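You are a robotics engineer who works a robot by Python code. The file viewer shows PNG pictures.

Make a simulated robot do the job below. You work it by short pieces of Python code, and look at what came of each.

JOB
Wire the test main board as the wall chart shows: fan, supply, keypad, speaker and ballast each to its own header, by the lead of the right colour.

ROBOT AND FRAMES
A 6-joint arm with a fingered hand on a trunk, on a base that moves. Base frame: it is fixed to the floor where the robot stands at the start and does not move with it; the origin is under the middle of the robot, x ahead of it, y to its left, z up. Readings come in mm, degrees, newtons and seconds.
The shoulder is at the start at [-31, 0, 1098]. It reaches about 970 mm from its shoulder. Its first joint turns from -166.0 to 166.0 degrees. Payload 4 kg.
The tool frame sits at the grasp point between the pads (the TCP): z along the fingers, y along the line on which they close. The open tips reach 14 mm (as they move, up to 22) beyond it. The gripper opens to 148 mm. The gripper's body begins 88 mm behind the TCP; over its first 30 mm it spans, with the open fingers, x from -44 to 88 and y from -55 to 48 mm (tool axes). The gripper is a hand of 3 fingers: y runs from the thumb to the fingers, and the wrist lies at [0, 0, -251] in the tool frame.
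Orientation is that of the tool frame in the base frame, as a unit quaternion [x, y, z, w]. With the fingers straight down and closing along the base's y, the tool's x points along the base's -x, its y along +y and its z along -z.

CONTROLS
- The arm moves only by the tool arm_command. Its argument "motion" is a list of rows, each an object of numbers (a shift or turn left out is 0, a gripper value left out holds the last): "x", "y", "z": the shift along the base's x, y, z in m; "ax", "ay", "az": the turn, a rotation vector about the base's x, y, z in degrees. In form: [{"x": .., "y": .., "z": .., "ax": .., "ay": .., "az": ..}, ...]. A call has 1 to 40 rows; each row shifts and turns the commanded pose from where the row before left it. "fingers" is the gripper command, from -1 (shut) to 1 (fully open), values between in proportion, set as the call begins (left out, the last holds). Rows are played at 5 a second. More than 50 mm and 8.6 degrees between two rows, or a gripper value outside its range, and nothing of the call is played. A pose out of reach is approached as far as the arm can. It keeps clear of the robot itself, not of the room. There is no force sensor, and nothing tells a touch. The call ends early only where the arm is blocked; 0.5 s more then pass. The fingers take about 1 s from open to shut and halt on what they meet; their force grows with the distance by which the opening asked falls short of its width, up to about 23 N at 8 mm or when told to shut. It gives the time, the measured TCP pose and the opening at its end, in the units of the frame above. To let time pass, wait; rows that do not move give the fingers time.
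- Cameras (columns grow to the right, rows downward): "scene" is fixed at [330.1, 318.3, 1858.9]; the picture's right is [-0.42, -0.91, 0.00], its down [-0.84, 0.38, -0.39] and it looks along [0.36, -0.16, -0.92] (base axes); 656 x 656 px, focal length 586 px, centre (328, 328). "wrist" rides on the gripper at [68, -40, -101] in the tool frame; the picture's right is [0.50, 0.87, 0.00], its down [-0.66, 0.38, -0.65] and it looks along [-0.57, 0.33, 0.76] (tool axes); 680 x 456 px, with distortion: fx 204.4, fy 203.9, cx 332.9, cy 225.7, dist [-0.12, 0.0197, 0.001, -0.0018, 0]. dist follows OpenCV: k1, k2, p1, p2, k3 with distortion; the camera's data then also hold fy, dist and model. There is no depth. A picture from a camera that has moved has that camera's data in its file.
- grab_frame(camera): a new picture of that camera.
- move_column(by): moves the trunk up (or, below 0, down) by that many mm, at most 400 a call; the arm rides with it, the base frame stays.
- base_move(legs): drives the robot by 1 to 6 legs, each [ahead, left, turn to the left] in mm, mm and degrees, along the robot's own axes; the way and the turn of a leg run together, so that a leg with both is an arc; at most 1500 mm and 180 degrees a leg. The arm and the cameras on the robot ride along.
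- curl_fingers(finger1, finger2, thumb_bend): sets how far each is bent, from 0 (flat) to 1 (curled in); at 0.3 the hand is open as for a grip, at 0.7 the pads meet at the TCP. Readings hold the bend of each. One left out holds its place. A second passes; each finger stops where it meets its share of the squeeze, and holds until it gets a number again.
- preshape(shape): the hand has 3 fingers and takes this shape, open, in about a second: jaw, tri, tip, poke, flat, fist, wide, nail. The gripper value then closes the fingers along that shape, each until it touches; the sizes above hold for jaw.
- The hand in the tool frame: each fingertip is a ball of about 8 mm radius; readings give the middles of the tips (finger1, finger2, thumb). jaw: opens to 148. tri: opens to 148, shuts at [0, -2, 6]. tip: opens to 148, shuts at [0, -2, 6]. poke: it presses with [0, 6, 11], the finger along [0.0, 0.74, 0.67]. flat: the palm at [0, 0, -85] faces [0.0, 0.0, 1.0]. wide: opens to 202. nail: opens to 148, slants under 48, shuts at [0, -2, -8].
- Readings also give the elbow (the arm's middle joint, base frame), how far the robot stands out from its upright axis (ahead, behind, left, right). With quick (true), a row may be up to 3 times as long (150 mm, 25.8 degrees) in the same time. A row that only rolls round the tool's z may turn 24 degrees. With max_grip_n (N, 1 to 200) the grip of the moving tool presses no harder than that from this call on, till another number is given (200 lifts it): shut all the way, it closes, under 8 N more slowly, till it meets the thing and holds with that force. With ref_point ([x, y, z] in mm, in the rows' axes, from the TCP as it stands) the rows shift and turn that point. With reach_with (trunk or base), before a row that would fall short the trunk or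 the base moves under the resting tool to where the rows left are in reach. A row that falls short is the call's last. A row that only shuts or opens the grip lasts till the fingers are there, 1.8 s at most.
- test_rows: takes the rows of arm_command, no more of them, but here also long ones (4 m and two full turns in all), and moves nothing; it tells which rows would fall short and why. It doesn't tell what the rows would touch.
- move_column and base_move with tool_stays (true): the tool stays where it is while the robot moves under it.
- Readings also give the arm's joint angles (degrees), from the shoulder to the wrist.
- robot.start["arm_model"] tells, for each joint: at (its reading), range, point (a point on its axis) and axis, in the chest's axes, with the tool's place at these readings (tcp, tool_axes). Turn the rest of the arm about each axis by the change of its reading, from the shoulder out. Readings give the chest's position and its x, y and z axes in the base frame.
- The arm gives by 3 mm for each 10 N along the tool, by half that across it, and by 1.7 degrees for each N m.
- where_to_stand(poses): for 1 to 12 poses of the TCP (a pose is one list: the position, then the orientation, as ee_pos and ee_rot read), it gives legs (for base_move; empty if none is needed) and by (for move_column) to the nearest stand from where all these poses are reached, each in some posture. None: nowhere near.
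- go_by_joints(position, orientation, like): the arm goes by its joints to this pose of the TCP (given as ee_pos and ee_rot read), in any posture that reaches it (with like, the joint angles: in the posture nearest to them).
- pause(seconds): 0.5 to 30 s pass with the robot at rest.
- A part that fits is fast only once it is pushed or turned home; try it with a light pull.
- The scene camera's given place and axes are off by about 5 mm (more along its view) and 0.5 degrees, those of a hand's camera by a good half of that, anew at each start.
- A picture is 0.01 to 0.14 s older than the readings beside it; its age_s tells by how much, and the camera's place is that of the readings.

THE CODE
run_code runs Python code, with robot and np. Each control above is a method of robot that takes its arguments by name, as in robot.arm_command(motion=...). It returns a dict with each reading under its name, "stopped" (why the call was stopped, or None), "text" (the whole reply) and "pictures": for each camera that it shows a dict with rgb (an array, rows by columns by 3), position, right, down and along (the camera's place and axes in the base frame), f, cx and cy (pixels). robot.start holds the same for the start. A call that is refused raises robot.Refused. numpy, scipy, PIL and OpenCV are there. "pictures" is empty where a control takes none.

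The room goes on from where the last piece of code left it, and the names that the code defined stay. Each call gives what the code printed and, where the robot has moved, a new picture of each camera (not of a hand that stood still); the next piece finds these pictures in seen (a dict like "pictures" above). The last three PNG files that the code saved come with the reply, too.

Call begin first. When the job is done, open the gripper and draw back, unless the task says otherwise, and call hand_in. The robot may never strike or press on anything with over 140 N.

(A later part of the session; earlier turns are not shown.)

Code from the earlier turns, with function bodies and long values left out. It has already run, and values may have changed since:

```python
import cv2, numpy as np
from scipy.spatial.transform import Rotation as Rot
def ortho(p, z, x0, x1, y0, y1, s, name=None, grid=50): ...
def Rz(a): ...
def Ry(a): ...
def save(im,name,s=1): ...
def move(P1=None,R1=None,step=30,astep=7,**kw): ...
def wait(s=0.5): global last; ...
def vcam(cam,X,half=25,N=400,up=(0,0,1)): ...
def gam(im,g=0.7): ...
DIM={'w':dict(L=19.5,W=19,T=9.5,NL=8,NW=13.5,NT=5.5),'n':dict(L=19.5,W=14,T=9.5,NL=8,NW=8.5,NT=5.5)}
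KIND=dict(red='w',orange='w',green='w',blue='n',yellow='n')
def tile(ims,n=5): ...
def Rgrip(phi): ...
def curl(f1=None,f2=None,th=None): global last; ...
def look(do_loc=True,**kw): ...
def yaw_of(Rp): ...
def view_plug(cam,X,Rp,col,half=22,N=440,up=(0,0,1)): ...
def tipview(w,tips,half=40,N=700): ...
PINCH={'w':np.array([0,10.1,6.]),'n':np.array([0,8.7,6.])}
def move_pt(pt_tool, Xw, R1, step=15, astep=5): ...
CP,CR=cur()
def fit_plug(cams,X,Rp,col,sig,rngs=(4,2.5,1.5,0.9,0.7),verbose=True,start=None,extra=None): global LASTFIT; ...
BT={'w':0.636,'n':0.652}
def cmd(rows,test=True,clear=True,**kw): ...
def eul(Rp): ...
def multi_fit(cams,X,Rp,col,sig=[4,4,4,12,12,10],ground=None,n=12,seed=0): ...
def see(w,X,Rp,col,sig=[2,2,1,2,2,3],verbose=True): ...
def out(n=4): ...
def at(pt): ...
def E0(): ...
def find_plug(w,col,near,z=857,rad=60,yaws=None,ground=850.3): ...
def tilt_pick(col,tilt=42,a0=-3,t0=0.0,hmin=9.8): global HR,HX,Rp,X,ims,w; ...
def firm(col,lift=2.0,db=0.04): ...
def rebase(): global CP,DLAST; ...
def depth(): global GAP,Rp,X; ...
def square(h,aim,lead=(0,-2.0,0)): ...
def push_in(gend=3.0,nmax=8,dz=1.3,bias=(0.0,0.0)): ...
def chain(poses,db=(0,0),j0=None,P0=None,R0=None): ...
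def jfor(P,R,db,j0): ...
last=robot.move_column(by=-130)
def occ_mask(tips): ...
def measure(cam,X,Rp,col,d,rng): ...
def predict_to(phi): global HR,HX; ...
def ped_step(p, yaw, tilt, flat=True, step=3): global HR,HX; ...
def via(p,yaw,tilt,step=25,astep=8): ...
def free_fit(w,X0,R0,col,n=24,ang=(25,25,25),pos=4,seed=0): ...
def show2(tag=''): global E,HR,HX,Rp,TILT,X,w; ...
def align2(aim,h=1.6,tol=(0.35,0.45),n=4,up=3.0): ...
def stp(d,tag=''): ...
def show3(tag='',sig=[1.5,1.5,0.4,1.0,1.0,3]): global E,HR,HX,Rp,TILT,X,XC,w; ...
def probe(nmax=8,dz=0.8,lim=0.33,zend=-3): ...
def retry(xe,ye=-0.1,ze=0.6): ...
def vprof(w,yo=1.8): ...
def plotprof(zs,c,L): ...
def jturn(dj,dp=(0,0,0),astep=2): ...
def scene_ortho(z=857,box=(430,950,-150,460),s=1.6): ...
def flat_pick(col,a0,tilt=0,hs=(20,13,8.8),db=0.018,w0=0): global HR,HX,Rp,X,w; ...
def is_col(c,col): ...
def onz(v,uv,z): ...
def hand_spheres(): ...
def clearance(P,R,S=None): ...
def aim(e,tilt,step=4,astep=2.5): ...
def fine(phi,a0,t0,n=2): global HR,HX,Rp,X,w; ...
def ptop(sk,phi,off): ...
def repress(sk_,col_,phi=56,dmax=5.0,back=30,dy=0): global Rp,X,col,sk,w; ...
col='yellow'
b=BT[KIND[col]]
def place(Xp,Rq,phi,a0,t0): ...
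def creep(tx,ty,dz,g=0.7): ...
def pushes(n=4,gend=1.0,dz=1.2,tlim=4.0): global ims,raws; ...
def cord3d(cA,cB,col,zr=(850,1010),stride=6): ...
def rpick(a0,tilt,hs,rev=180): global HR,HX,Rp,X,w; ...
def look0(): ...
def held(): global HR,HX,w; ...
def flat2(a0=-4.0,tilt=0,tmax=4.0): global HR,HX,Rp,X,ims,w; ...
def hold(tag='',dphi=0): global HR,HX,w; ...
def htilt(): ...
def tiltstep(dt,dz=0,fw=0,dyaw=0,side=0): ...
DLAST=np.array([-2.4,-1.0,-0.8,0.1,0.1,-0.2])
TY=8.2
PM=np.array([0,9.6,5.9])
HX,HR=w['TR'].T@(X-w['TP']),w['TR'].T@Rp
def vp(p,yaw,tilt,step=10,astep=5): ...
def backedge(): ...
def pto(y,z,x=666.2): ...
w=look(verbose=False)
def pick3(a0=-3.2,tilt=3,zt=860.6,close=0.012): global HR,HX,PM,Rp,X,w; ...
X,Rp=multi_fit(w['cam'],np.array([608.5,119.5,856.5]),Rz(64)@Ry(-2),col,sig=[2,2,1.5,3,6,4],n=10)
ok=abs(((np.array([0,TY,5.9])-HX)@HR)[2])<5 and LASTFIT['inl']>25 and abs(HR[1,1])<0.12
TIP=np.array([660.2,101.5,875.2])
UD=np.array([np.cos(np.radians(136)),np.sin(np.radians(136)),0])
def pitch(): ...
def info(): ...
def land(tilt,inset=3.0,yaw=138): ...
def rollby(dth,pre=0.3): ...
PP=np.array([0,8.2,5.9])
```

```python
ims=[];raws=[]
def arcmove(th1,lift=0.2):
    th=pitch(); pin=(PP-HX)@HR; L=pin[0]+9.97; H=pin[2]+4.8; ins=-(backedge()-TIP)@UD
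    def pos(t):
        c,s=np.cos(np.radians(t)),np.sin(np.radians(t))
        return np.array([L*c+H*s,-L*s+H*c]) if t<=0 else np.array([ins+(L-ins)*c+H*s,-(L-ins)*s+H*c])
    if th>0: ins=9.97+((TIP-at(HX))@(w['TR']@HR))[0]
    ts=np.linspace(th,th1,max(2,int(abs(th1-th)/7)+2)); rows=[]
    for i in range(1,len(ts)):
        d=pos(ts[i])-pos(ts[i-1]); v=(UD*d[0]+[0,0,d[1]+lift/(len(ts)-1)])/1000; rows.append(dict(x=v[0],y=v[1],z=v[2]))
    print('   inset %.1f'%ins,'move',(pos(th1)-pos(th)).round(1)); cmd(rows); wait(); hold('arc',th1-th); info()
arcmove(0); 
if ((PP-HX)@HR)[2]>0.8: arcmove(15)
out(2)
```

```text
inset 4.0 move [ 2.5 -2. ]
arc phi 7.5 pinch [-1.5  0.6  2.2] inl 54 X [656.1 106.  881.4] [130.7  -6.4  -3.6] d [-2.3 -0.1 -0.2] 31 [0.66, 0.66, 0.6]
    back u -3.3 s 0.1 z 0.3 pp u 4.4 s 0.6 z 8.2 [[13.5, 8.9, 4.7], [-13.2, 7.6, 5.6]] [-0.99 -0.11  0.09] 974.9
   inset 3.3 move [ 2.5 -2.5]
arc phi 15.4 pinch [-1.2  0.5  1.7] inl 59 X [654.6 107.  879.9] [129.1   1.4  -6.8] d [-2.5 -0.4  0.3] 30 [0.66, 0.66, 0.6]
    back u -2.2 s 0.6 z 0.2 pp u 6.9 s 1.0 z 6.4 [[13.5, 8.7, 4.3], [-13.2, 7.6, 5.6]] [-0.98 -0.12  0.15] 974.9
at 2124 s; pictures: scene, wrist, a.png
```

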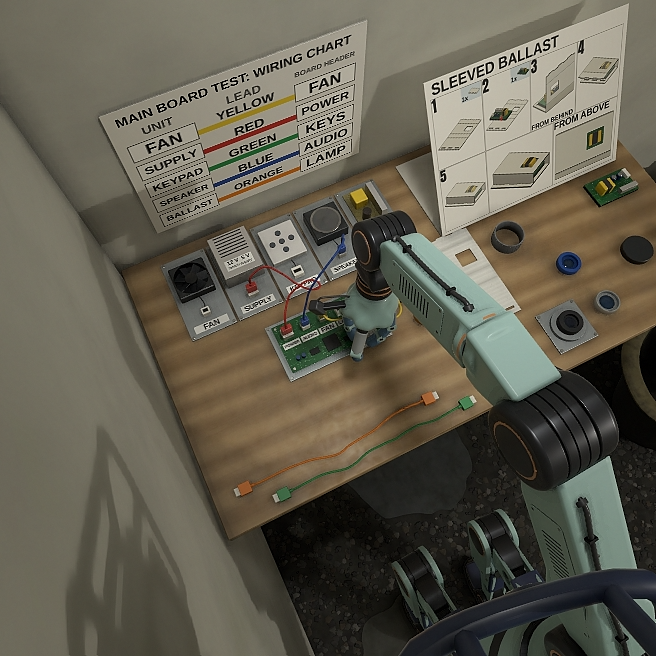

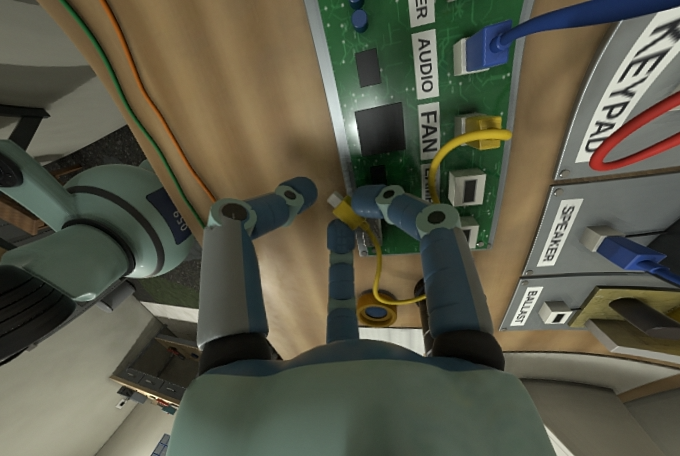

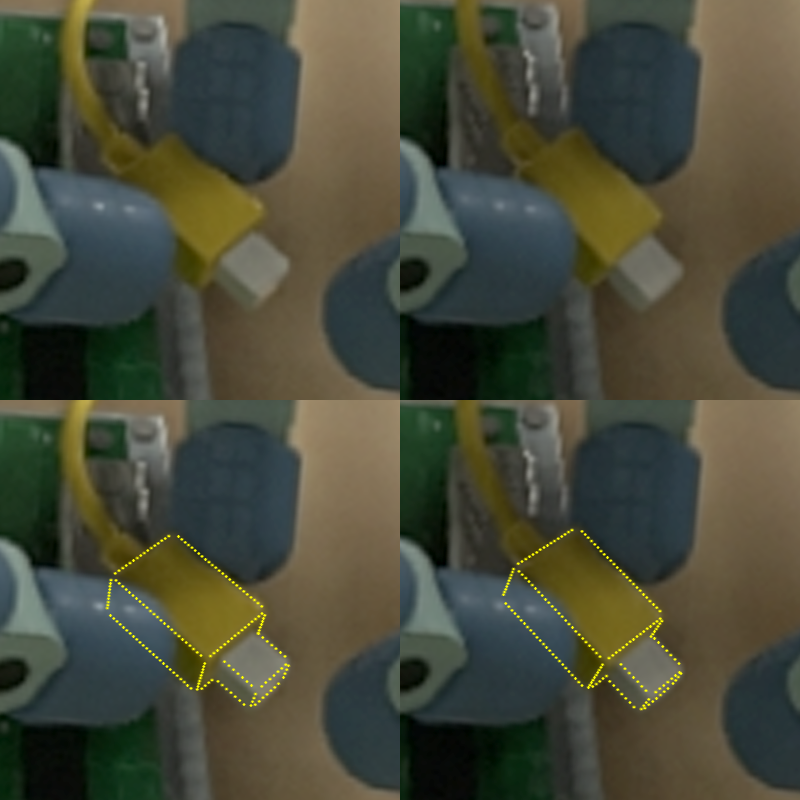

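```python
ims=[];raws=[]; TY=8.2
tiltstep(10,0.2,-1.0); hold('tilt %.0f'%htilt(),9); info()
if ((PP-HX)@HR)[2]>0.3: tiltstep(11,0.0,-0.3); hold('tilt %.0f'%htilt(),9); info()
print(clearance(CP,CR)['tube']); out(2)
```

```text
tilt 24 phi 23.6 pinch [-1.5  0.2  1.7] inl 59 X [655.4 105.9 879.5] [130.1  -0.2  -4.2] d [-1.5 -0.5 -0.3] 28 [0.67, 0.66, 0.6]
    back u -3.4 s 0.8 z -0.5 pp u 5.1 s 0.2 z 6.0 [[12.4, 7.9, 3.9], [-13.2, 7.6, 5.6]] [-0.99 -0.09  0.12] 974.9
tilt 35 phi 35.9 pinch [-1.5  0.1  1.9] inl 67 X [655.  105.  879.3] [130.9   1.1  -2.4] d [-2.1 -1.1 -0.3] 26 [0.67, 0.66, 0.6]
    back u -3.8 s 1.8 z -0.5 pp u 4.8 s 1.1 z 6.0 [[12.4, 7.9, 3.9], [-13.2, 7.6, 5.6]] [-0.99 -0.07  0.1 ] 974.9
23.97054656506174
at 2128 s; pictures: scene, wrist, a.png
```

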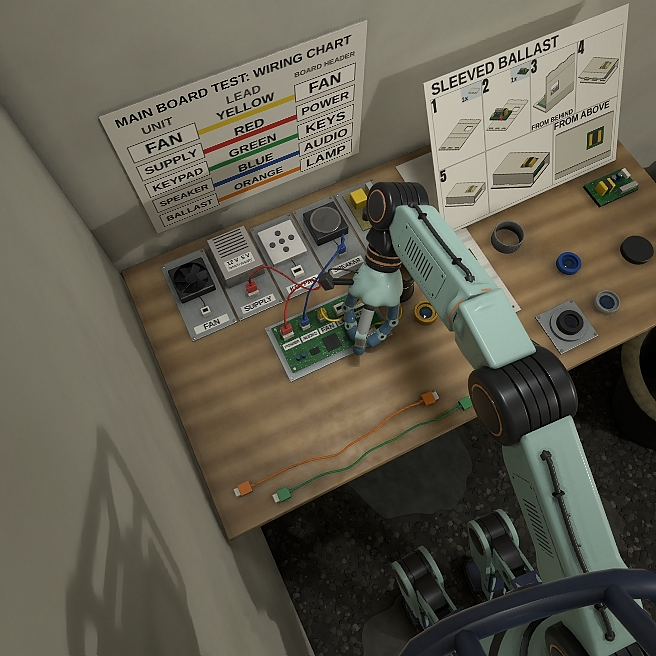

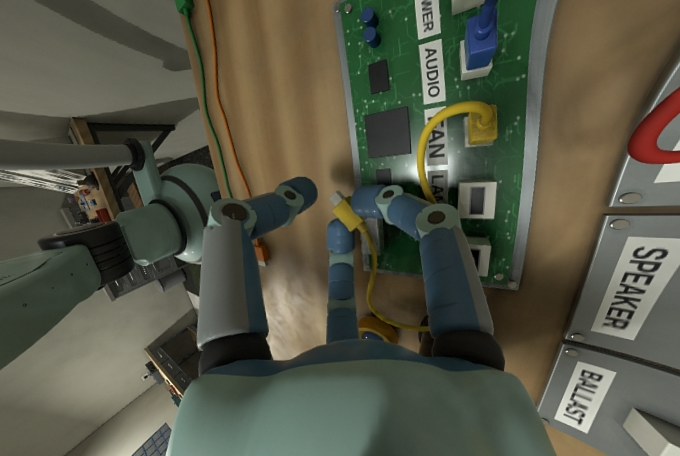

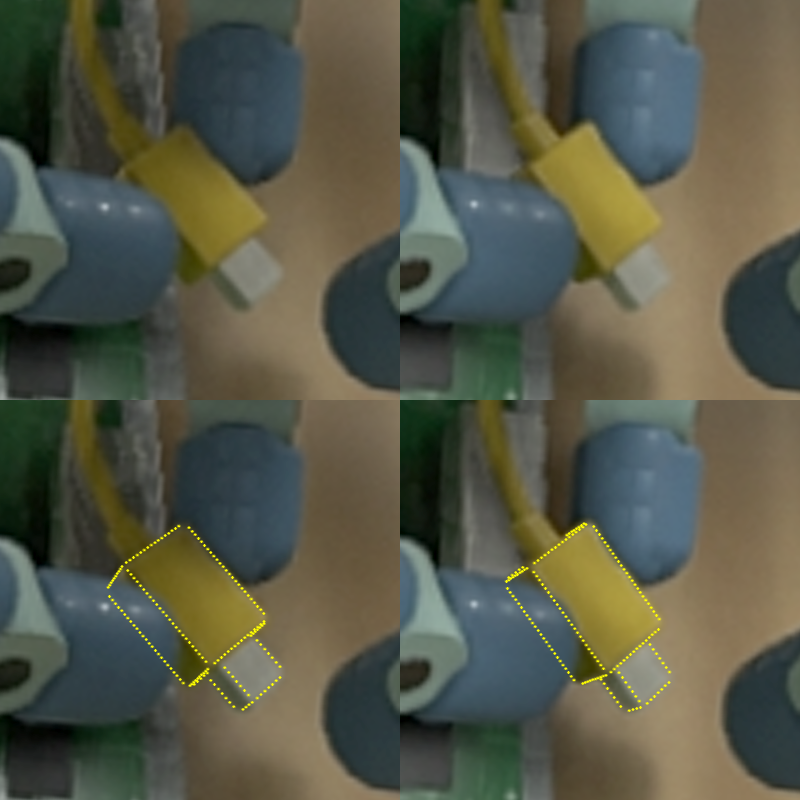

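```python
import inspect
sk='uFAN'
ims=[];raws=[]
hold('now'); info(); print(htilt(), clearance() if False else '')
save(tile(ims+raws,2),'a.png')
save(w['cam']['rgb'],'b.png')
```

```text
now phi 36.3 pinch [-1.6  0.1  1.9] inl 66 X [654.9 105.  879.2] [130.9   1.4  -2.3] d [-2.1 -1.1 -0.3] 25 [0.67, 0.66, 0.6]
    back u -3.8 s 1.9 z -0.5 pp u 4.8 s 1.1 z 6.0 [[12.4, 7.9, 3.9], [-13.2, 7.6, 5.6]] [-0.99 -0.07  0.1 ] 974.9
34.99999999999975
at 2128 s; pictures: a.png, b.png
```

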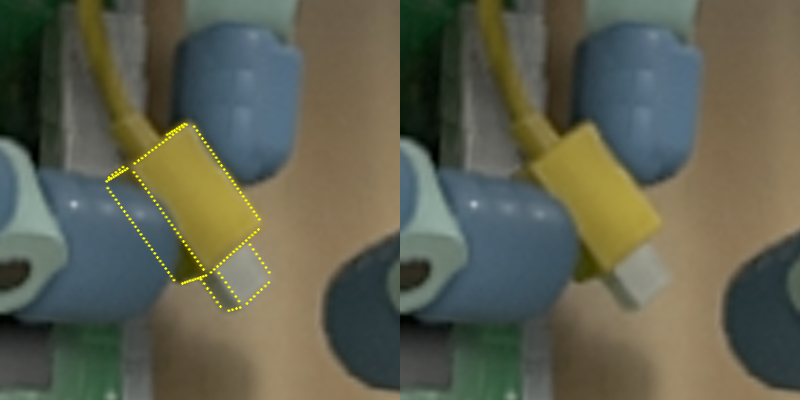

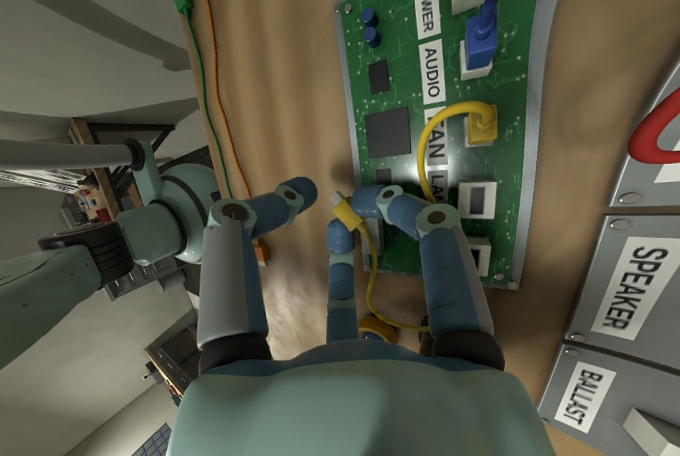

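```python
for tl in (35,40,45,50,55):
    R=Rz(138)@Rgrip(tl).T; P=at(PP)-R@PP
    print(tl,{k:round(v) for k,v in clearance(P,R).items()})
ims=[];raws=[]
tiltstep(5,0,0); hold('t40',5); info(); print(htilt())
save(tile(ims+raws,2),'a.png')
```

```text
35 {'wall': 292, 'back': 166, 'tube': 24, 'ring': 48, 'supply': 172, 'sign': 73}
40 {'wall': 299, 'back': 153, 'tube': 14, 'ring': 44, 'supply': 171, 'sign': 59}
45 {'wall': 307, 'back': 141, 'tube': 5, 'ring': 41, 'supply': 170, 'sign': 46}
50 {'wall': 314, 'back': 130, 'tube': -5, 'ring': 38, 'supply': 166, 'sign': 36}
55 {'wall': 321, 'back': 120, 'tube': -15, 'ring': 35, 'supply': 162, 'sign': 26}
t40 phi 32.0 pinch [-1.9  0.4  1.3] inl 72 X [655.3 105.  881.4] [130.3  -7.6  -2.4] d [-1.6 -1.7  0.9] 25 [0.67, 0.66, 0.6]
    back u -3.3 s 1.6 z 0.1 pp u 3.9 s 1.1 z 7.2 [[12.4, 7.9, 3.9], [-13.2, 7.6, 5.6]] [-0.99 -0.08  0.11] 974.9
39.99999999999971
at 2131 s; pictures: scene, wrist, a.png
```

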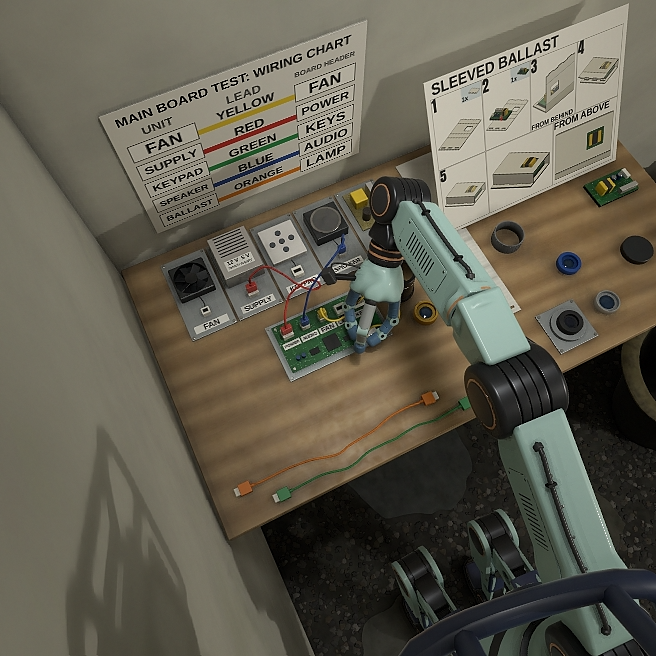

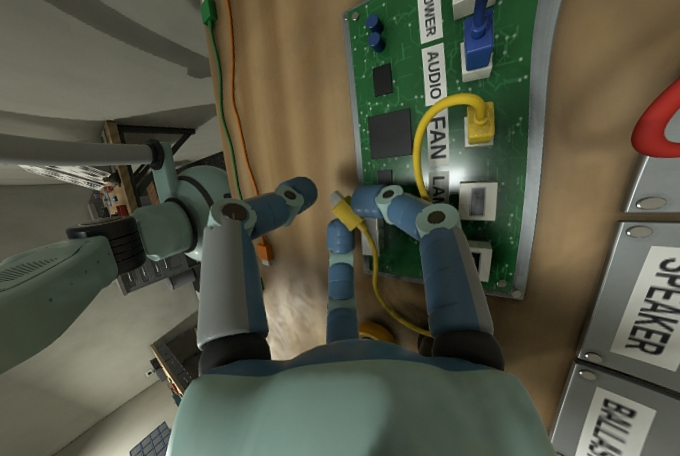

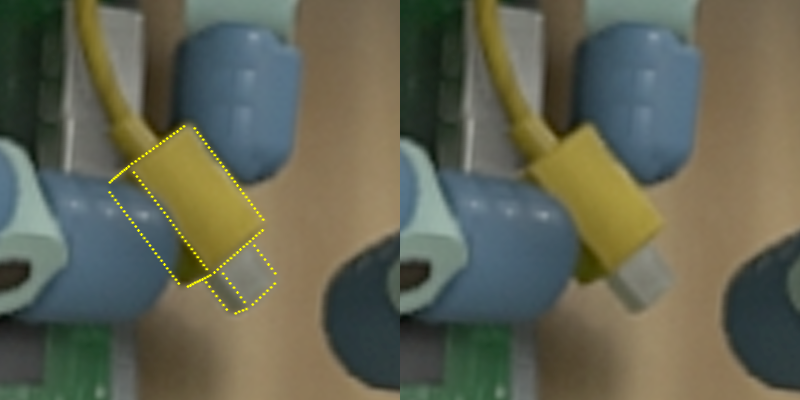

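```python
ims=[];raws=[]
for i in range(3):
    move(CP+[0,0,-1.0]); wait(); hold('dn',5); info()
save(np.vstack([tile(raws,3),tile(ims,3)]),'a.png')
```

```text
dn phi 38.8 pinch [-2.   0.2  0.8] inl 78 X [655.6 105.6 880. ] [129.1  -0.9  -1.9] d [-1.2 -0.9  0.3] 25 [0.67, 0.66, 0.6]
    back u -3.7 s 1.3 z -0.1 pp u 4.2 s 0.3 z 5.6 [[12.4, 7.9, 3.9], [-13.2, 7.6, 5.6]] [-0.99 -0.1   0.12] 974.9
dn phi 40.6 pinch [-2.2 -0.1  0.8] inl 80 X [655.  105.5 879.4] [129.2   0.8  -2.7] d [-1.4 -1.   0.7] 25 [0.67, 0.66, 0.6]
    back u -3.5 s 1.7 z -0.5 pp u 4.4 s 0.5 z 5.0 [[12.4, 7.9, 3.9], [-13.2, 7.6, 5.6]] [-0.99 -0.09  0.13] 974.9
dn phi 32.5 pinch [-0.7 -0.2 -4.6] inl 79 X [655.9 103.6 882.7] [118.8  -6.9  -2.9] d [-1.5 -1.  -0.3] 25 [0.66, 0.65, 0.6]
    back u -4.4 s 4.0 z 1.6 pp u 4.4 s 0.6 z 3.0 [[14.6, 6.4, 5.7], [-15.7, 7.3, 6.8]] [-0.94 -0.23  0.25] 974.9
at 2139 s; pictures: scene, wrist, a.png
```

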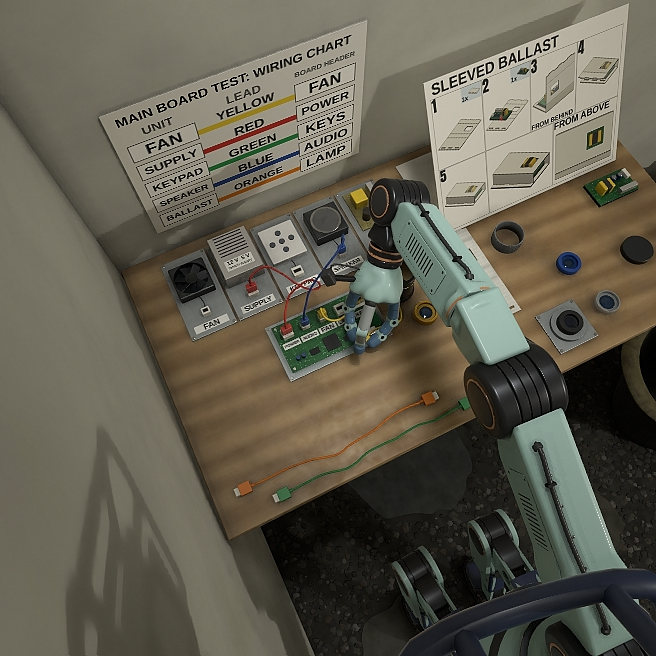

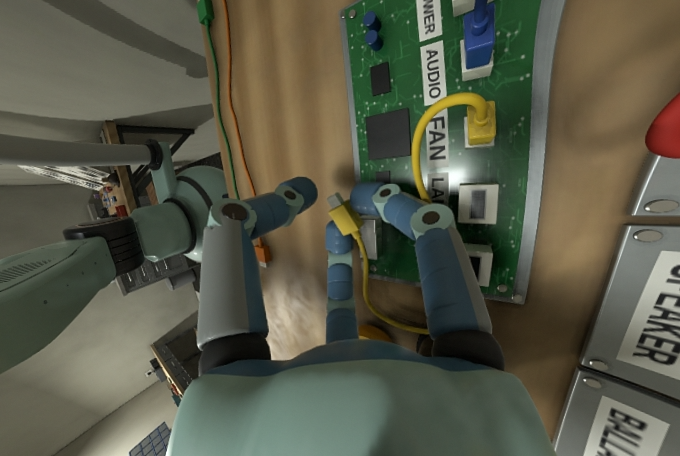

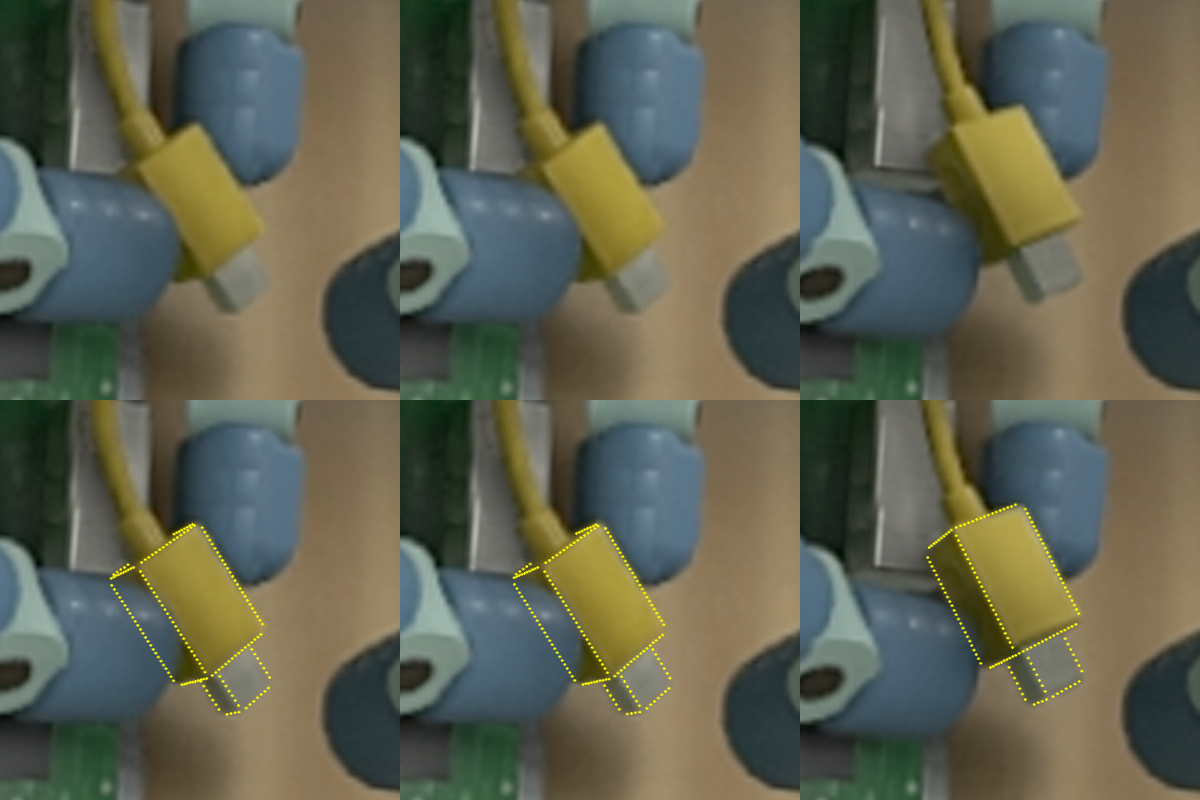

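```python
ims=[];raws=[]
move(CP+[0,0,6],step=2); wait(); hold('lift'); info()
print(((np.array(last['fingertips'][:2])-HX)@HR).round(1), last['fingertips'], HR.round(2))
save(tile(raws+ims,2),'a.png')
print(DIM, PINCH, BT, PP, TY)
```

```text
lift phi 8.6 pinch [-0.3 -0.9 -7.5] inl 88 X [657.5 100.1 890.6] [119.2 -29.9   4.5] d [-1.4 -1.  -0.5] 23 [0.68, 0.66, 0.6]
    back u -4.9 s 5.1 z 6.3 pp u 4.3 s 0.5 z 8.8 [[10.9, 7.7, 4.2], [-13.2, 5.6, 6.2]] [-0.96 -0.26  0.12] 974.9
[[  3.3 -12.5  -6.6]
 [ -1.1  11.4  -6.3]] [[10.9, 7.7, 4.2], [-13.2, 5.6, 6.2], [0.0, -27.5, 6.2]] [[ 0.28 -0.96 -0.08]
 [-0.95 -0.26 -0.17]
 [ 0.14  0.12 -0.98]]
{'w': {'L': np.float64(19.930228218617323), 'W': np.float64(18.864347746207276), 'T': np.float64(9.593018615028017), 'NL': np.float64(7.7142315614795915), 'NW': np.float64(12.856745992419429), 'NT': np.float64(5.710079642027661)}, 'n': {'L': np.float64(19.930228218617323), 'W': np.float64(13.864347746207276), 'T': np.float64(9.593018615028017), 'NL': np.float64(7.7142315614795915), 'NW': np.float64(7.8567459924194285), 'NT': np.float64(5.710079642027661)}} {'w': array([ 0. , 10.1,  6. ]), 'n': array([0. , 8.7, 6. ])} {'w': 0.636, 'n': 0.652} [0.  8.2 5.9] 8.2
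at 2141 s; pictures: scene, wrist, a.png
```

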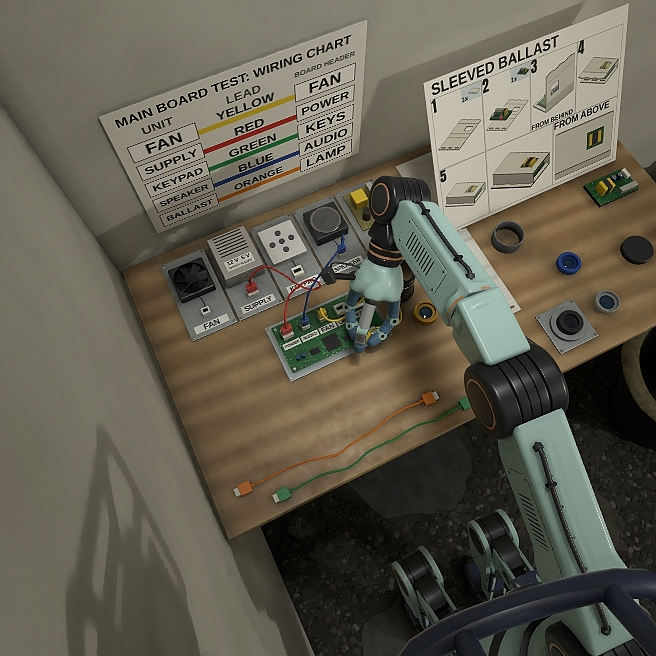

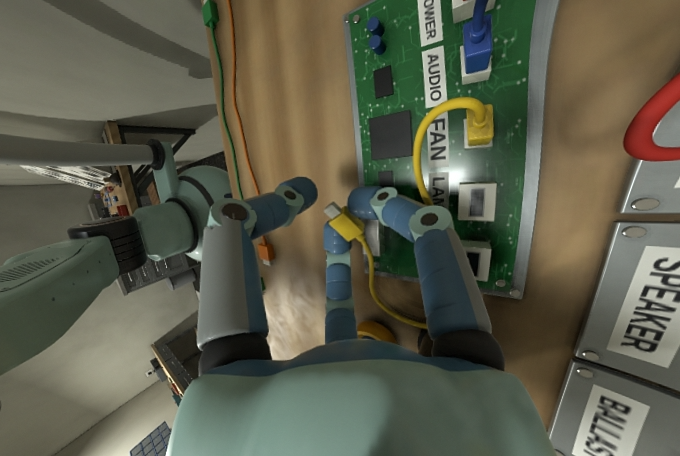

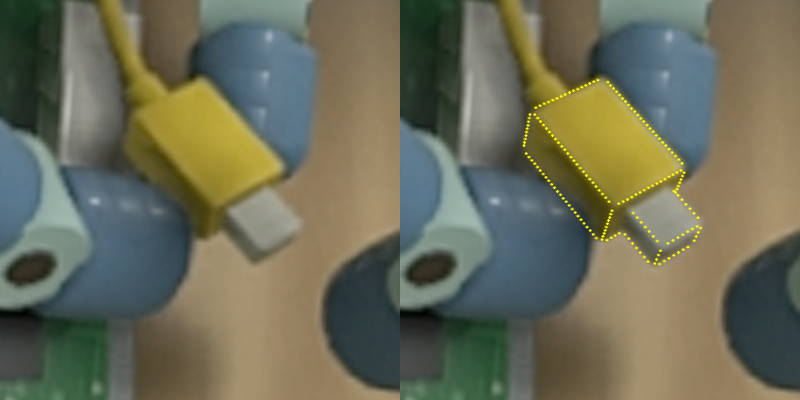

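```python
path=[((625,95,882),145,25),((605,70,872),165,10),((595,20,869),195,3),((585,-40,869),220,3),((577,-80,867),237,3)]
for p,yw,tl in path:
    R=Rz(yw)@Rgrip(tl).T; P=np.array(p)-R@PP
    print(p,{k:round(v) for k,v in clearance(P,R).items()})
ims=[];raws=[]
for p,yw,tl in path[:2]:
    vp(p,yw,tl,step=5,astep=3); wait(); hold('c')
save(np.vstack([tile(raws,2),tile(ims,2)]),'a.png')
```

```text
(625, 95, 882) {'wall': 279, 'back': 218, 'tube': 52, 'ring': 54, 'supply': 204, 'sign': 116}
(605, 70, 872) {'wall': 283, 'back': 285, 'tube': 76, 'ring': 45, 'supply': 240, 'sign': 171}
(595, 20, 869) {'wall': 353, 'back': 326, 'tube': 70, 'ring': 17, 'supply': 291, 'sign': 171}
(585, -40, 869) {'wall': 413, 'back': 340, 'tube': 81, 'ring': 25, 'supply': 338, 'sign': 149}
(577, -80, 867) {'wall': 452, 'back': 350, 'tube': 98, 'ring': 48, 'supply': 370, 'sign': 143}
c phi 10.2 pinch [ 1.  -0.2 -7.6] inl 25 X [625.3  93.1 889.5] [128.3 -14.1  -1.3] d [-2.4 -0.4 -0.2] 29 [0.66, 0.66, 0.6]
c phi 1.6 pinch [-1.7  0.1 -8.4] inl 13 X [603.7  69.  880.3] [152.3  -8.3  -5.7] d [-2.9 -0.9 -0.4] 31 [0.66, 0.66, 0.6]
at 2146 s; pictures: scene, wrist, a.png
```

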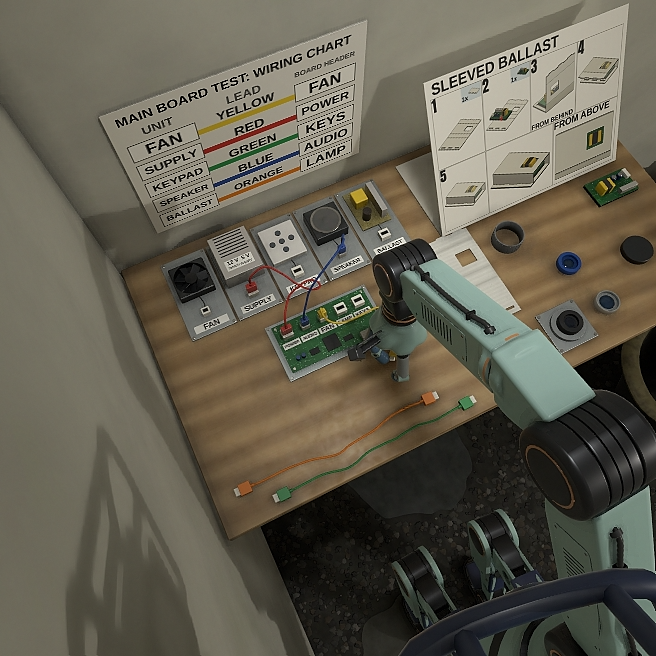

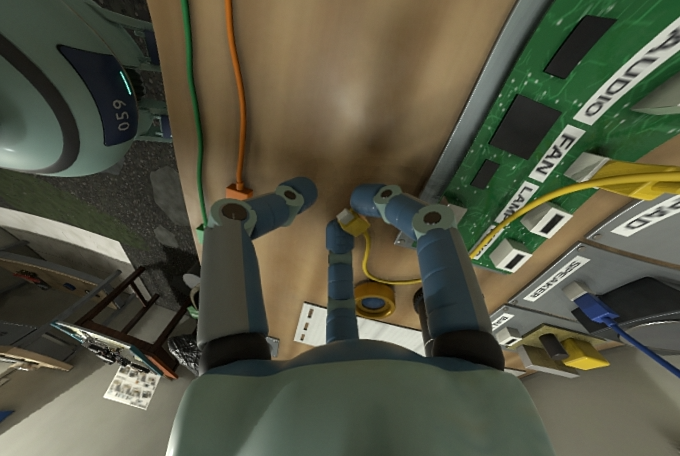

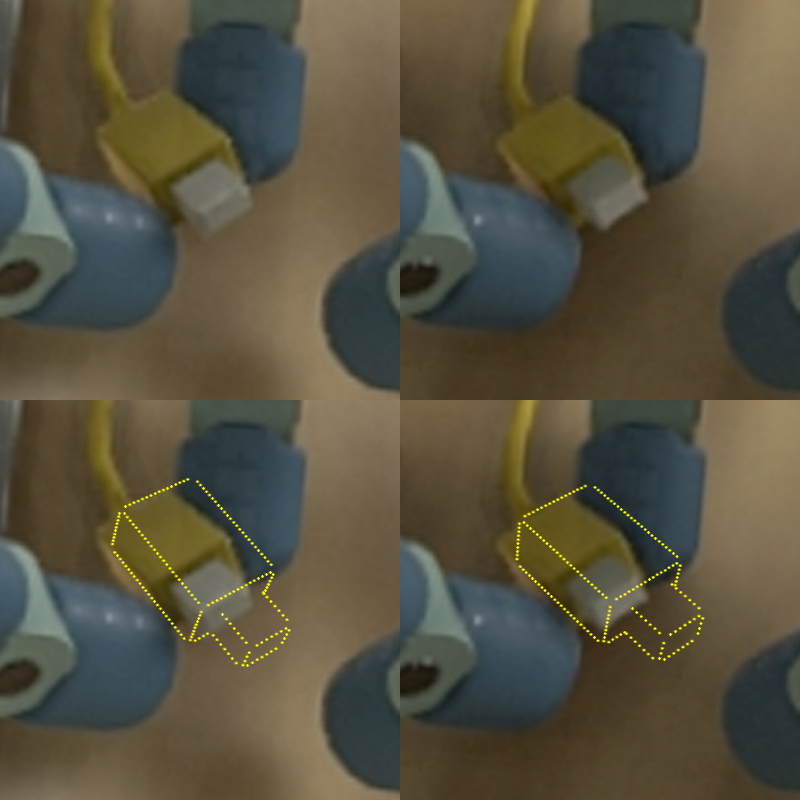

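```python
ims=[];raws=[]
for p,yw,tl in [((592,20,868),190,3),((583,-40,868),215,3),((575,-82,866),235,3)]:
    vp(p,yw,tl,step=5,astep=3); wait(); w=look(verbose=False); print(w['d'].round(1),w['nf'],last['fingertips'][:2]); ims.append(tipview(w,[],45,400))
save(tile(ims,3),'a.png')
```

```text
[-2.9 -1.5  1.7  0.3  0.3 -0.4] 25 [[13.4, 8.6, 5.8], [-13.7, 7.8, 6.3]]
[-2.9 -1.5  1.7  0.3  0.3 -0.4] 0 [[13.4, 8.6, 5.8], [-13.7, 7.8, 6.3]]
[-2.9 -1.5  1.7  0.3  0.3 -0.4] 0 [[13.4, 8.6, 5.8], [-13.7, 7.8, 6.3]]
at 2156 s; pictures: scene, wrist, a.png
```

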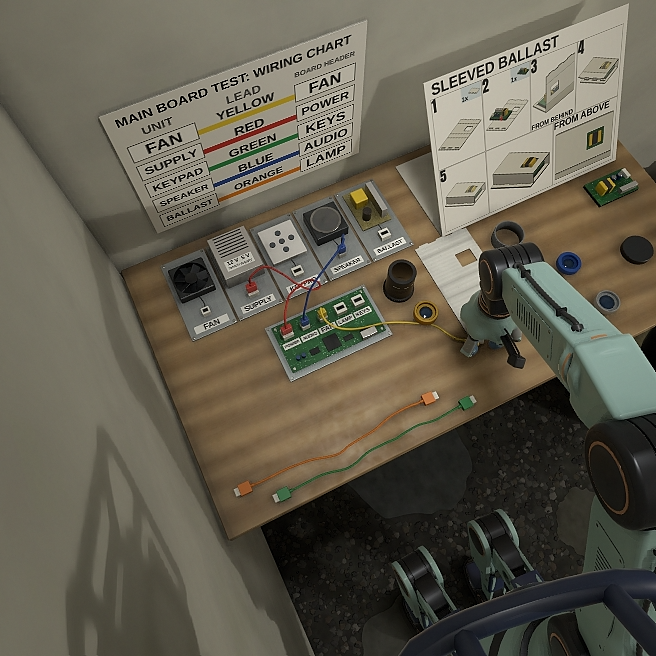

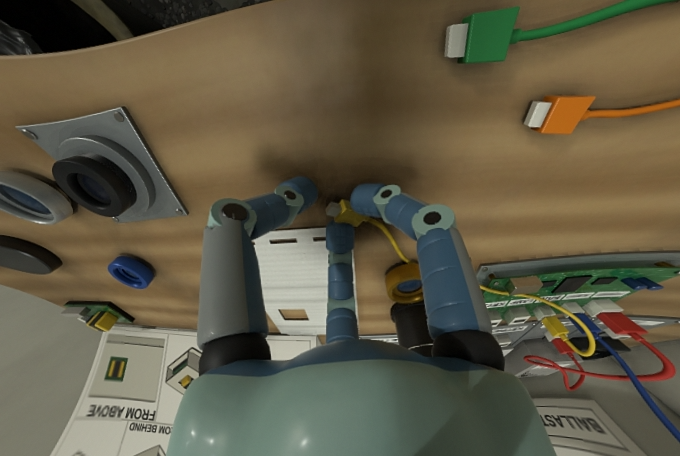

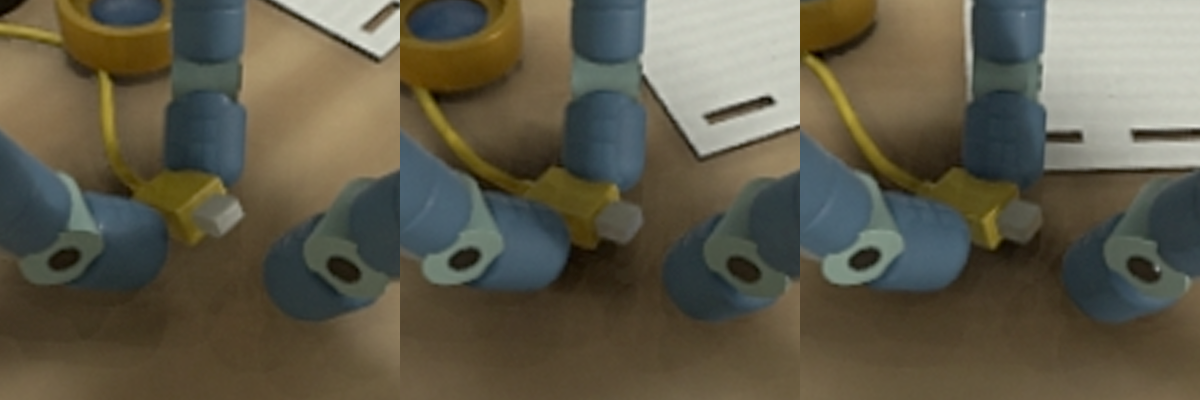

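```python
ims=[]
move(CP+[0,0,-2.5],step=2); wait(); w=look0(); ims.append(tipview(w,[],45,400))
curl(0.652,0.652,0.6); wait(); w=look0(); ims.append(tipview(w,[],45,400))
curl(0.63,0.63,0.6); wait(); w=look0(); ims.append(tipview(w,[],45,400))
move(CP+[0,0,25],step=6); wait(); w=look0(); ims.append(tipview(w,[],45,400))
save(tile(ims,4),'a.png')
```

```text
at 2161 s; pictures: scene, wrist, a.png
```

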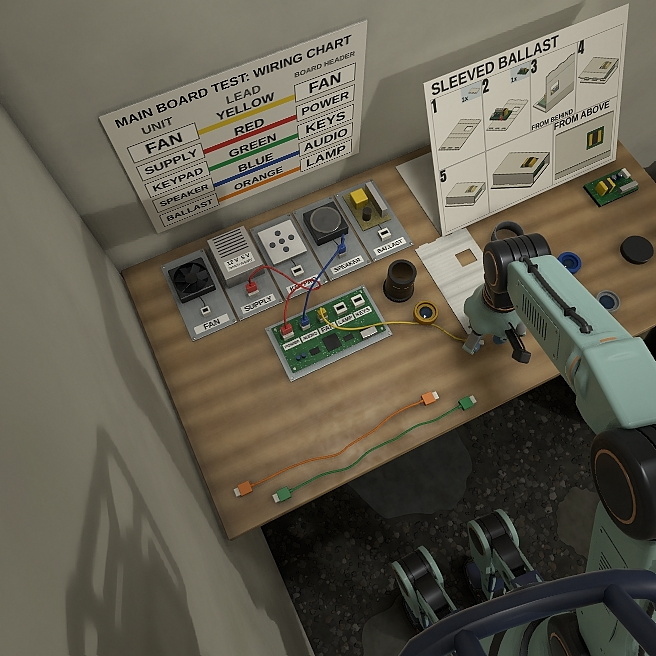

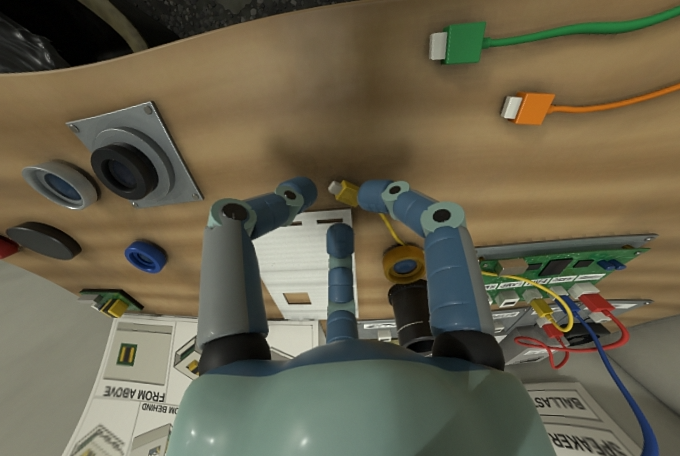

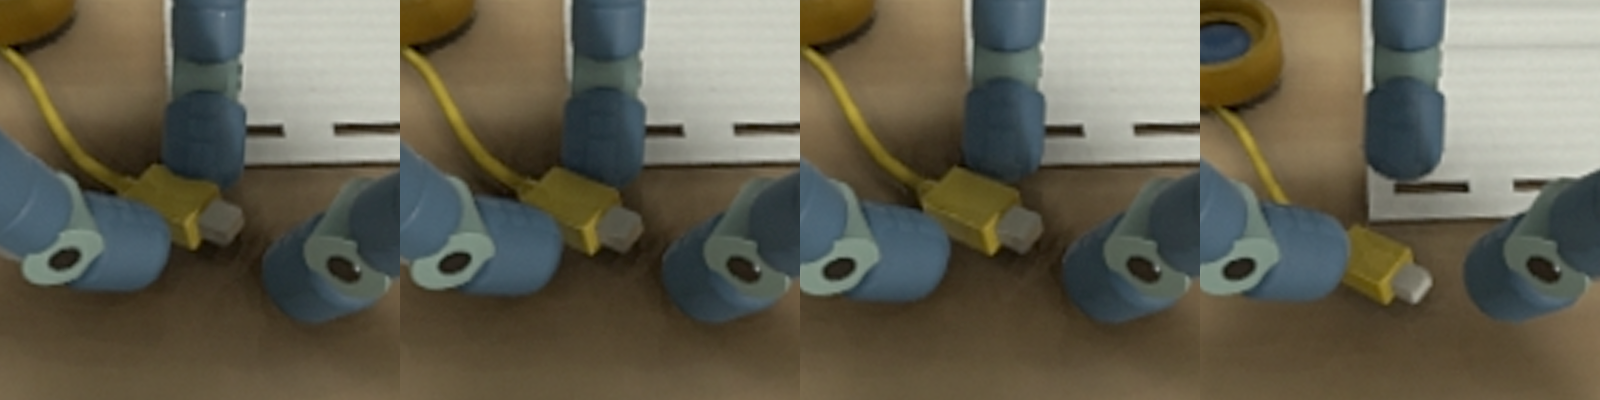

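```python
DLAST[:]=[-2.4,-1,-0.8,0.1,0,-0.2]
move(CP+[0,0,40],step=10); 
via((540,20,935),262,3); wait(); w=look(); print(w['d'].round(1),w['nf'],last['joint angles'])
save(ortho(w['cam'],855,430,720,-150,200,3),'a.png')
save(scene_ortho(),'b.png')
```

```text
off by [-1.4 -2.8 -2.5  0.3  0.3 -0.3]
no features
[-2.4 -1.  -0.8  0.1  0.  -0.2] 0 [1.1, 3.4, 0.0, 102.4, -3.0, 63.0, -80.7]
at 2165 s; pictures: scene, wrist, a.png, b.png
```

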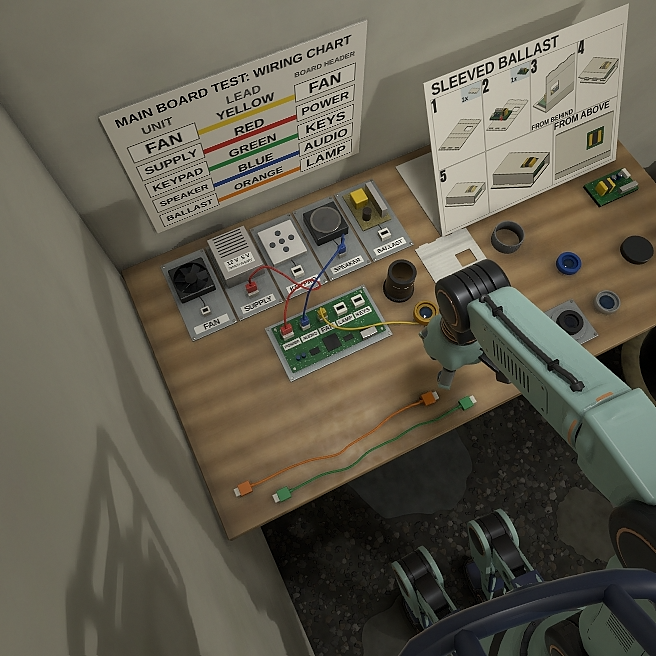

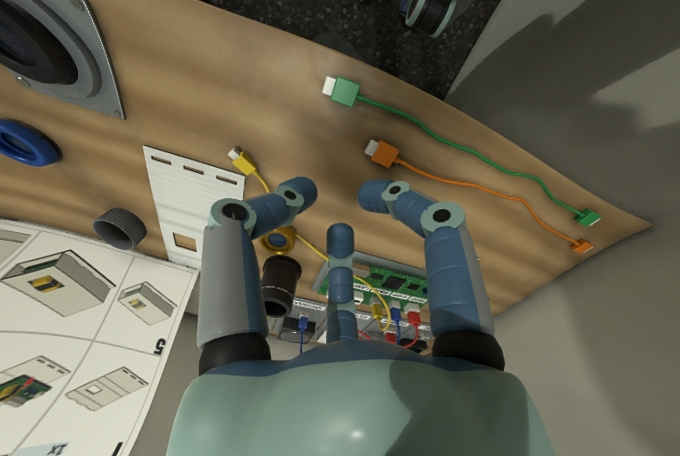

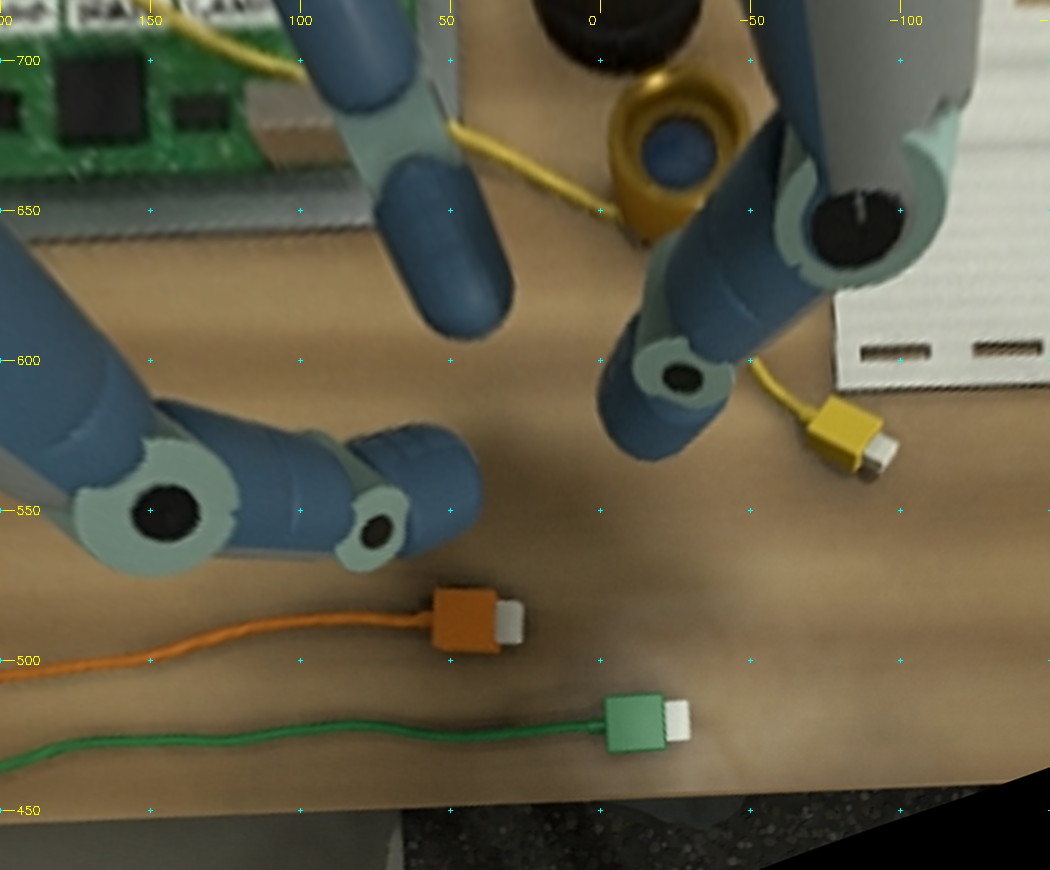

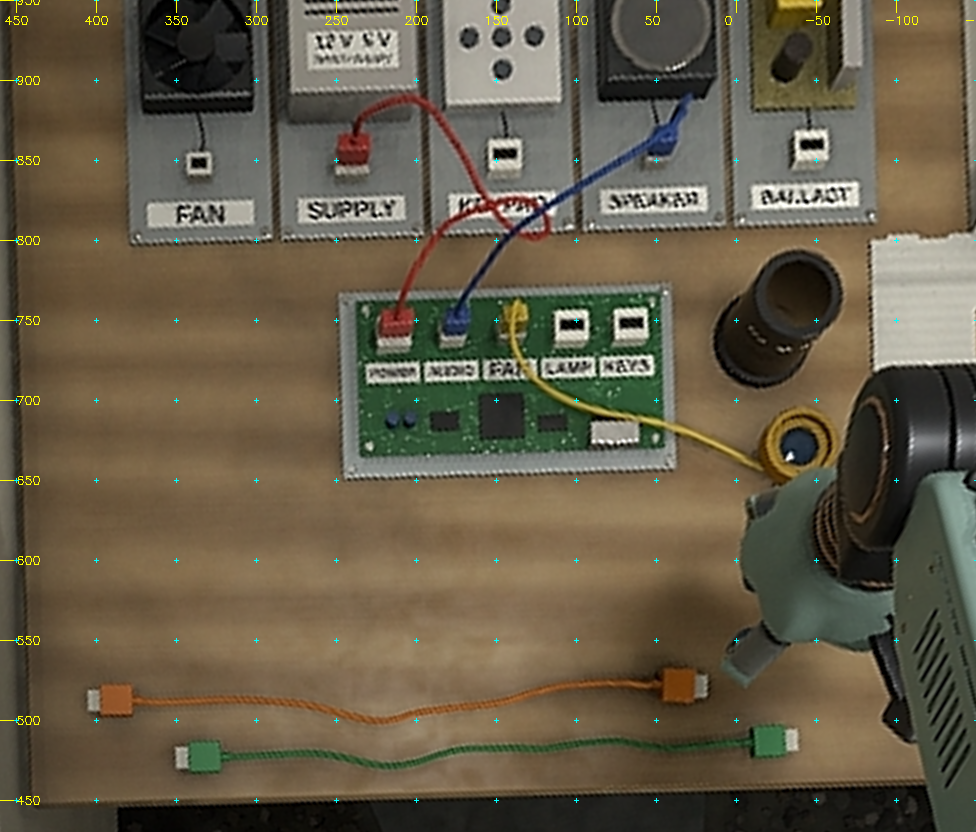

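```python
via((570,-70,890),237,3); wait(); w=look0()
best=None
for p in (0,-15,-30):
    X2,R2=multi_fit(w['cam'],np.array([576,-80,857.]),Rz(238)@Ry(p),col,sig=[5,5,3,8,10,10],ground=851,n=8)
    if best is None or LASTFIT['inl']>best[0]: best=(LASTFIT['inl'],X2,R2)
X,Rp=best[1:]
save(view_plug(w['cam'],X,Rp,col,40,600),'a.png')
v=vcam(w['cam'],X,70,700); save(gam(v['rgb'],0.7),'b.png')
```

```text
multi [575.9 -81.4 859.8] [-128.2  -16.6    5.9] (86, 110) lowest 851.7
multi [575.8 -81.4 859.9] [-128.5  -17.     6. ] (87, 110) lowest 851.8
multi [575.7 -81.4 860.1] [-128.8  -17.6    6.2] (86, 111) lowest 851.8
at 2167 s; pictures: scene, wrist, a.png, b.png
```

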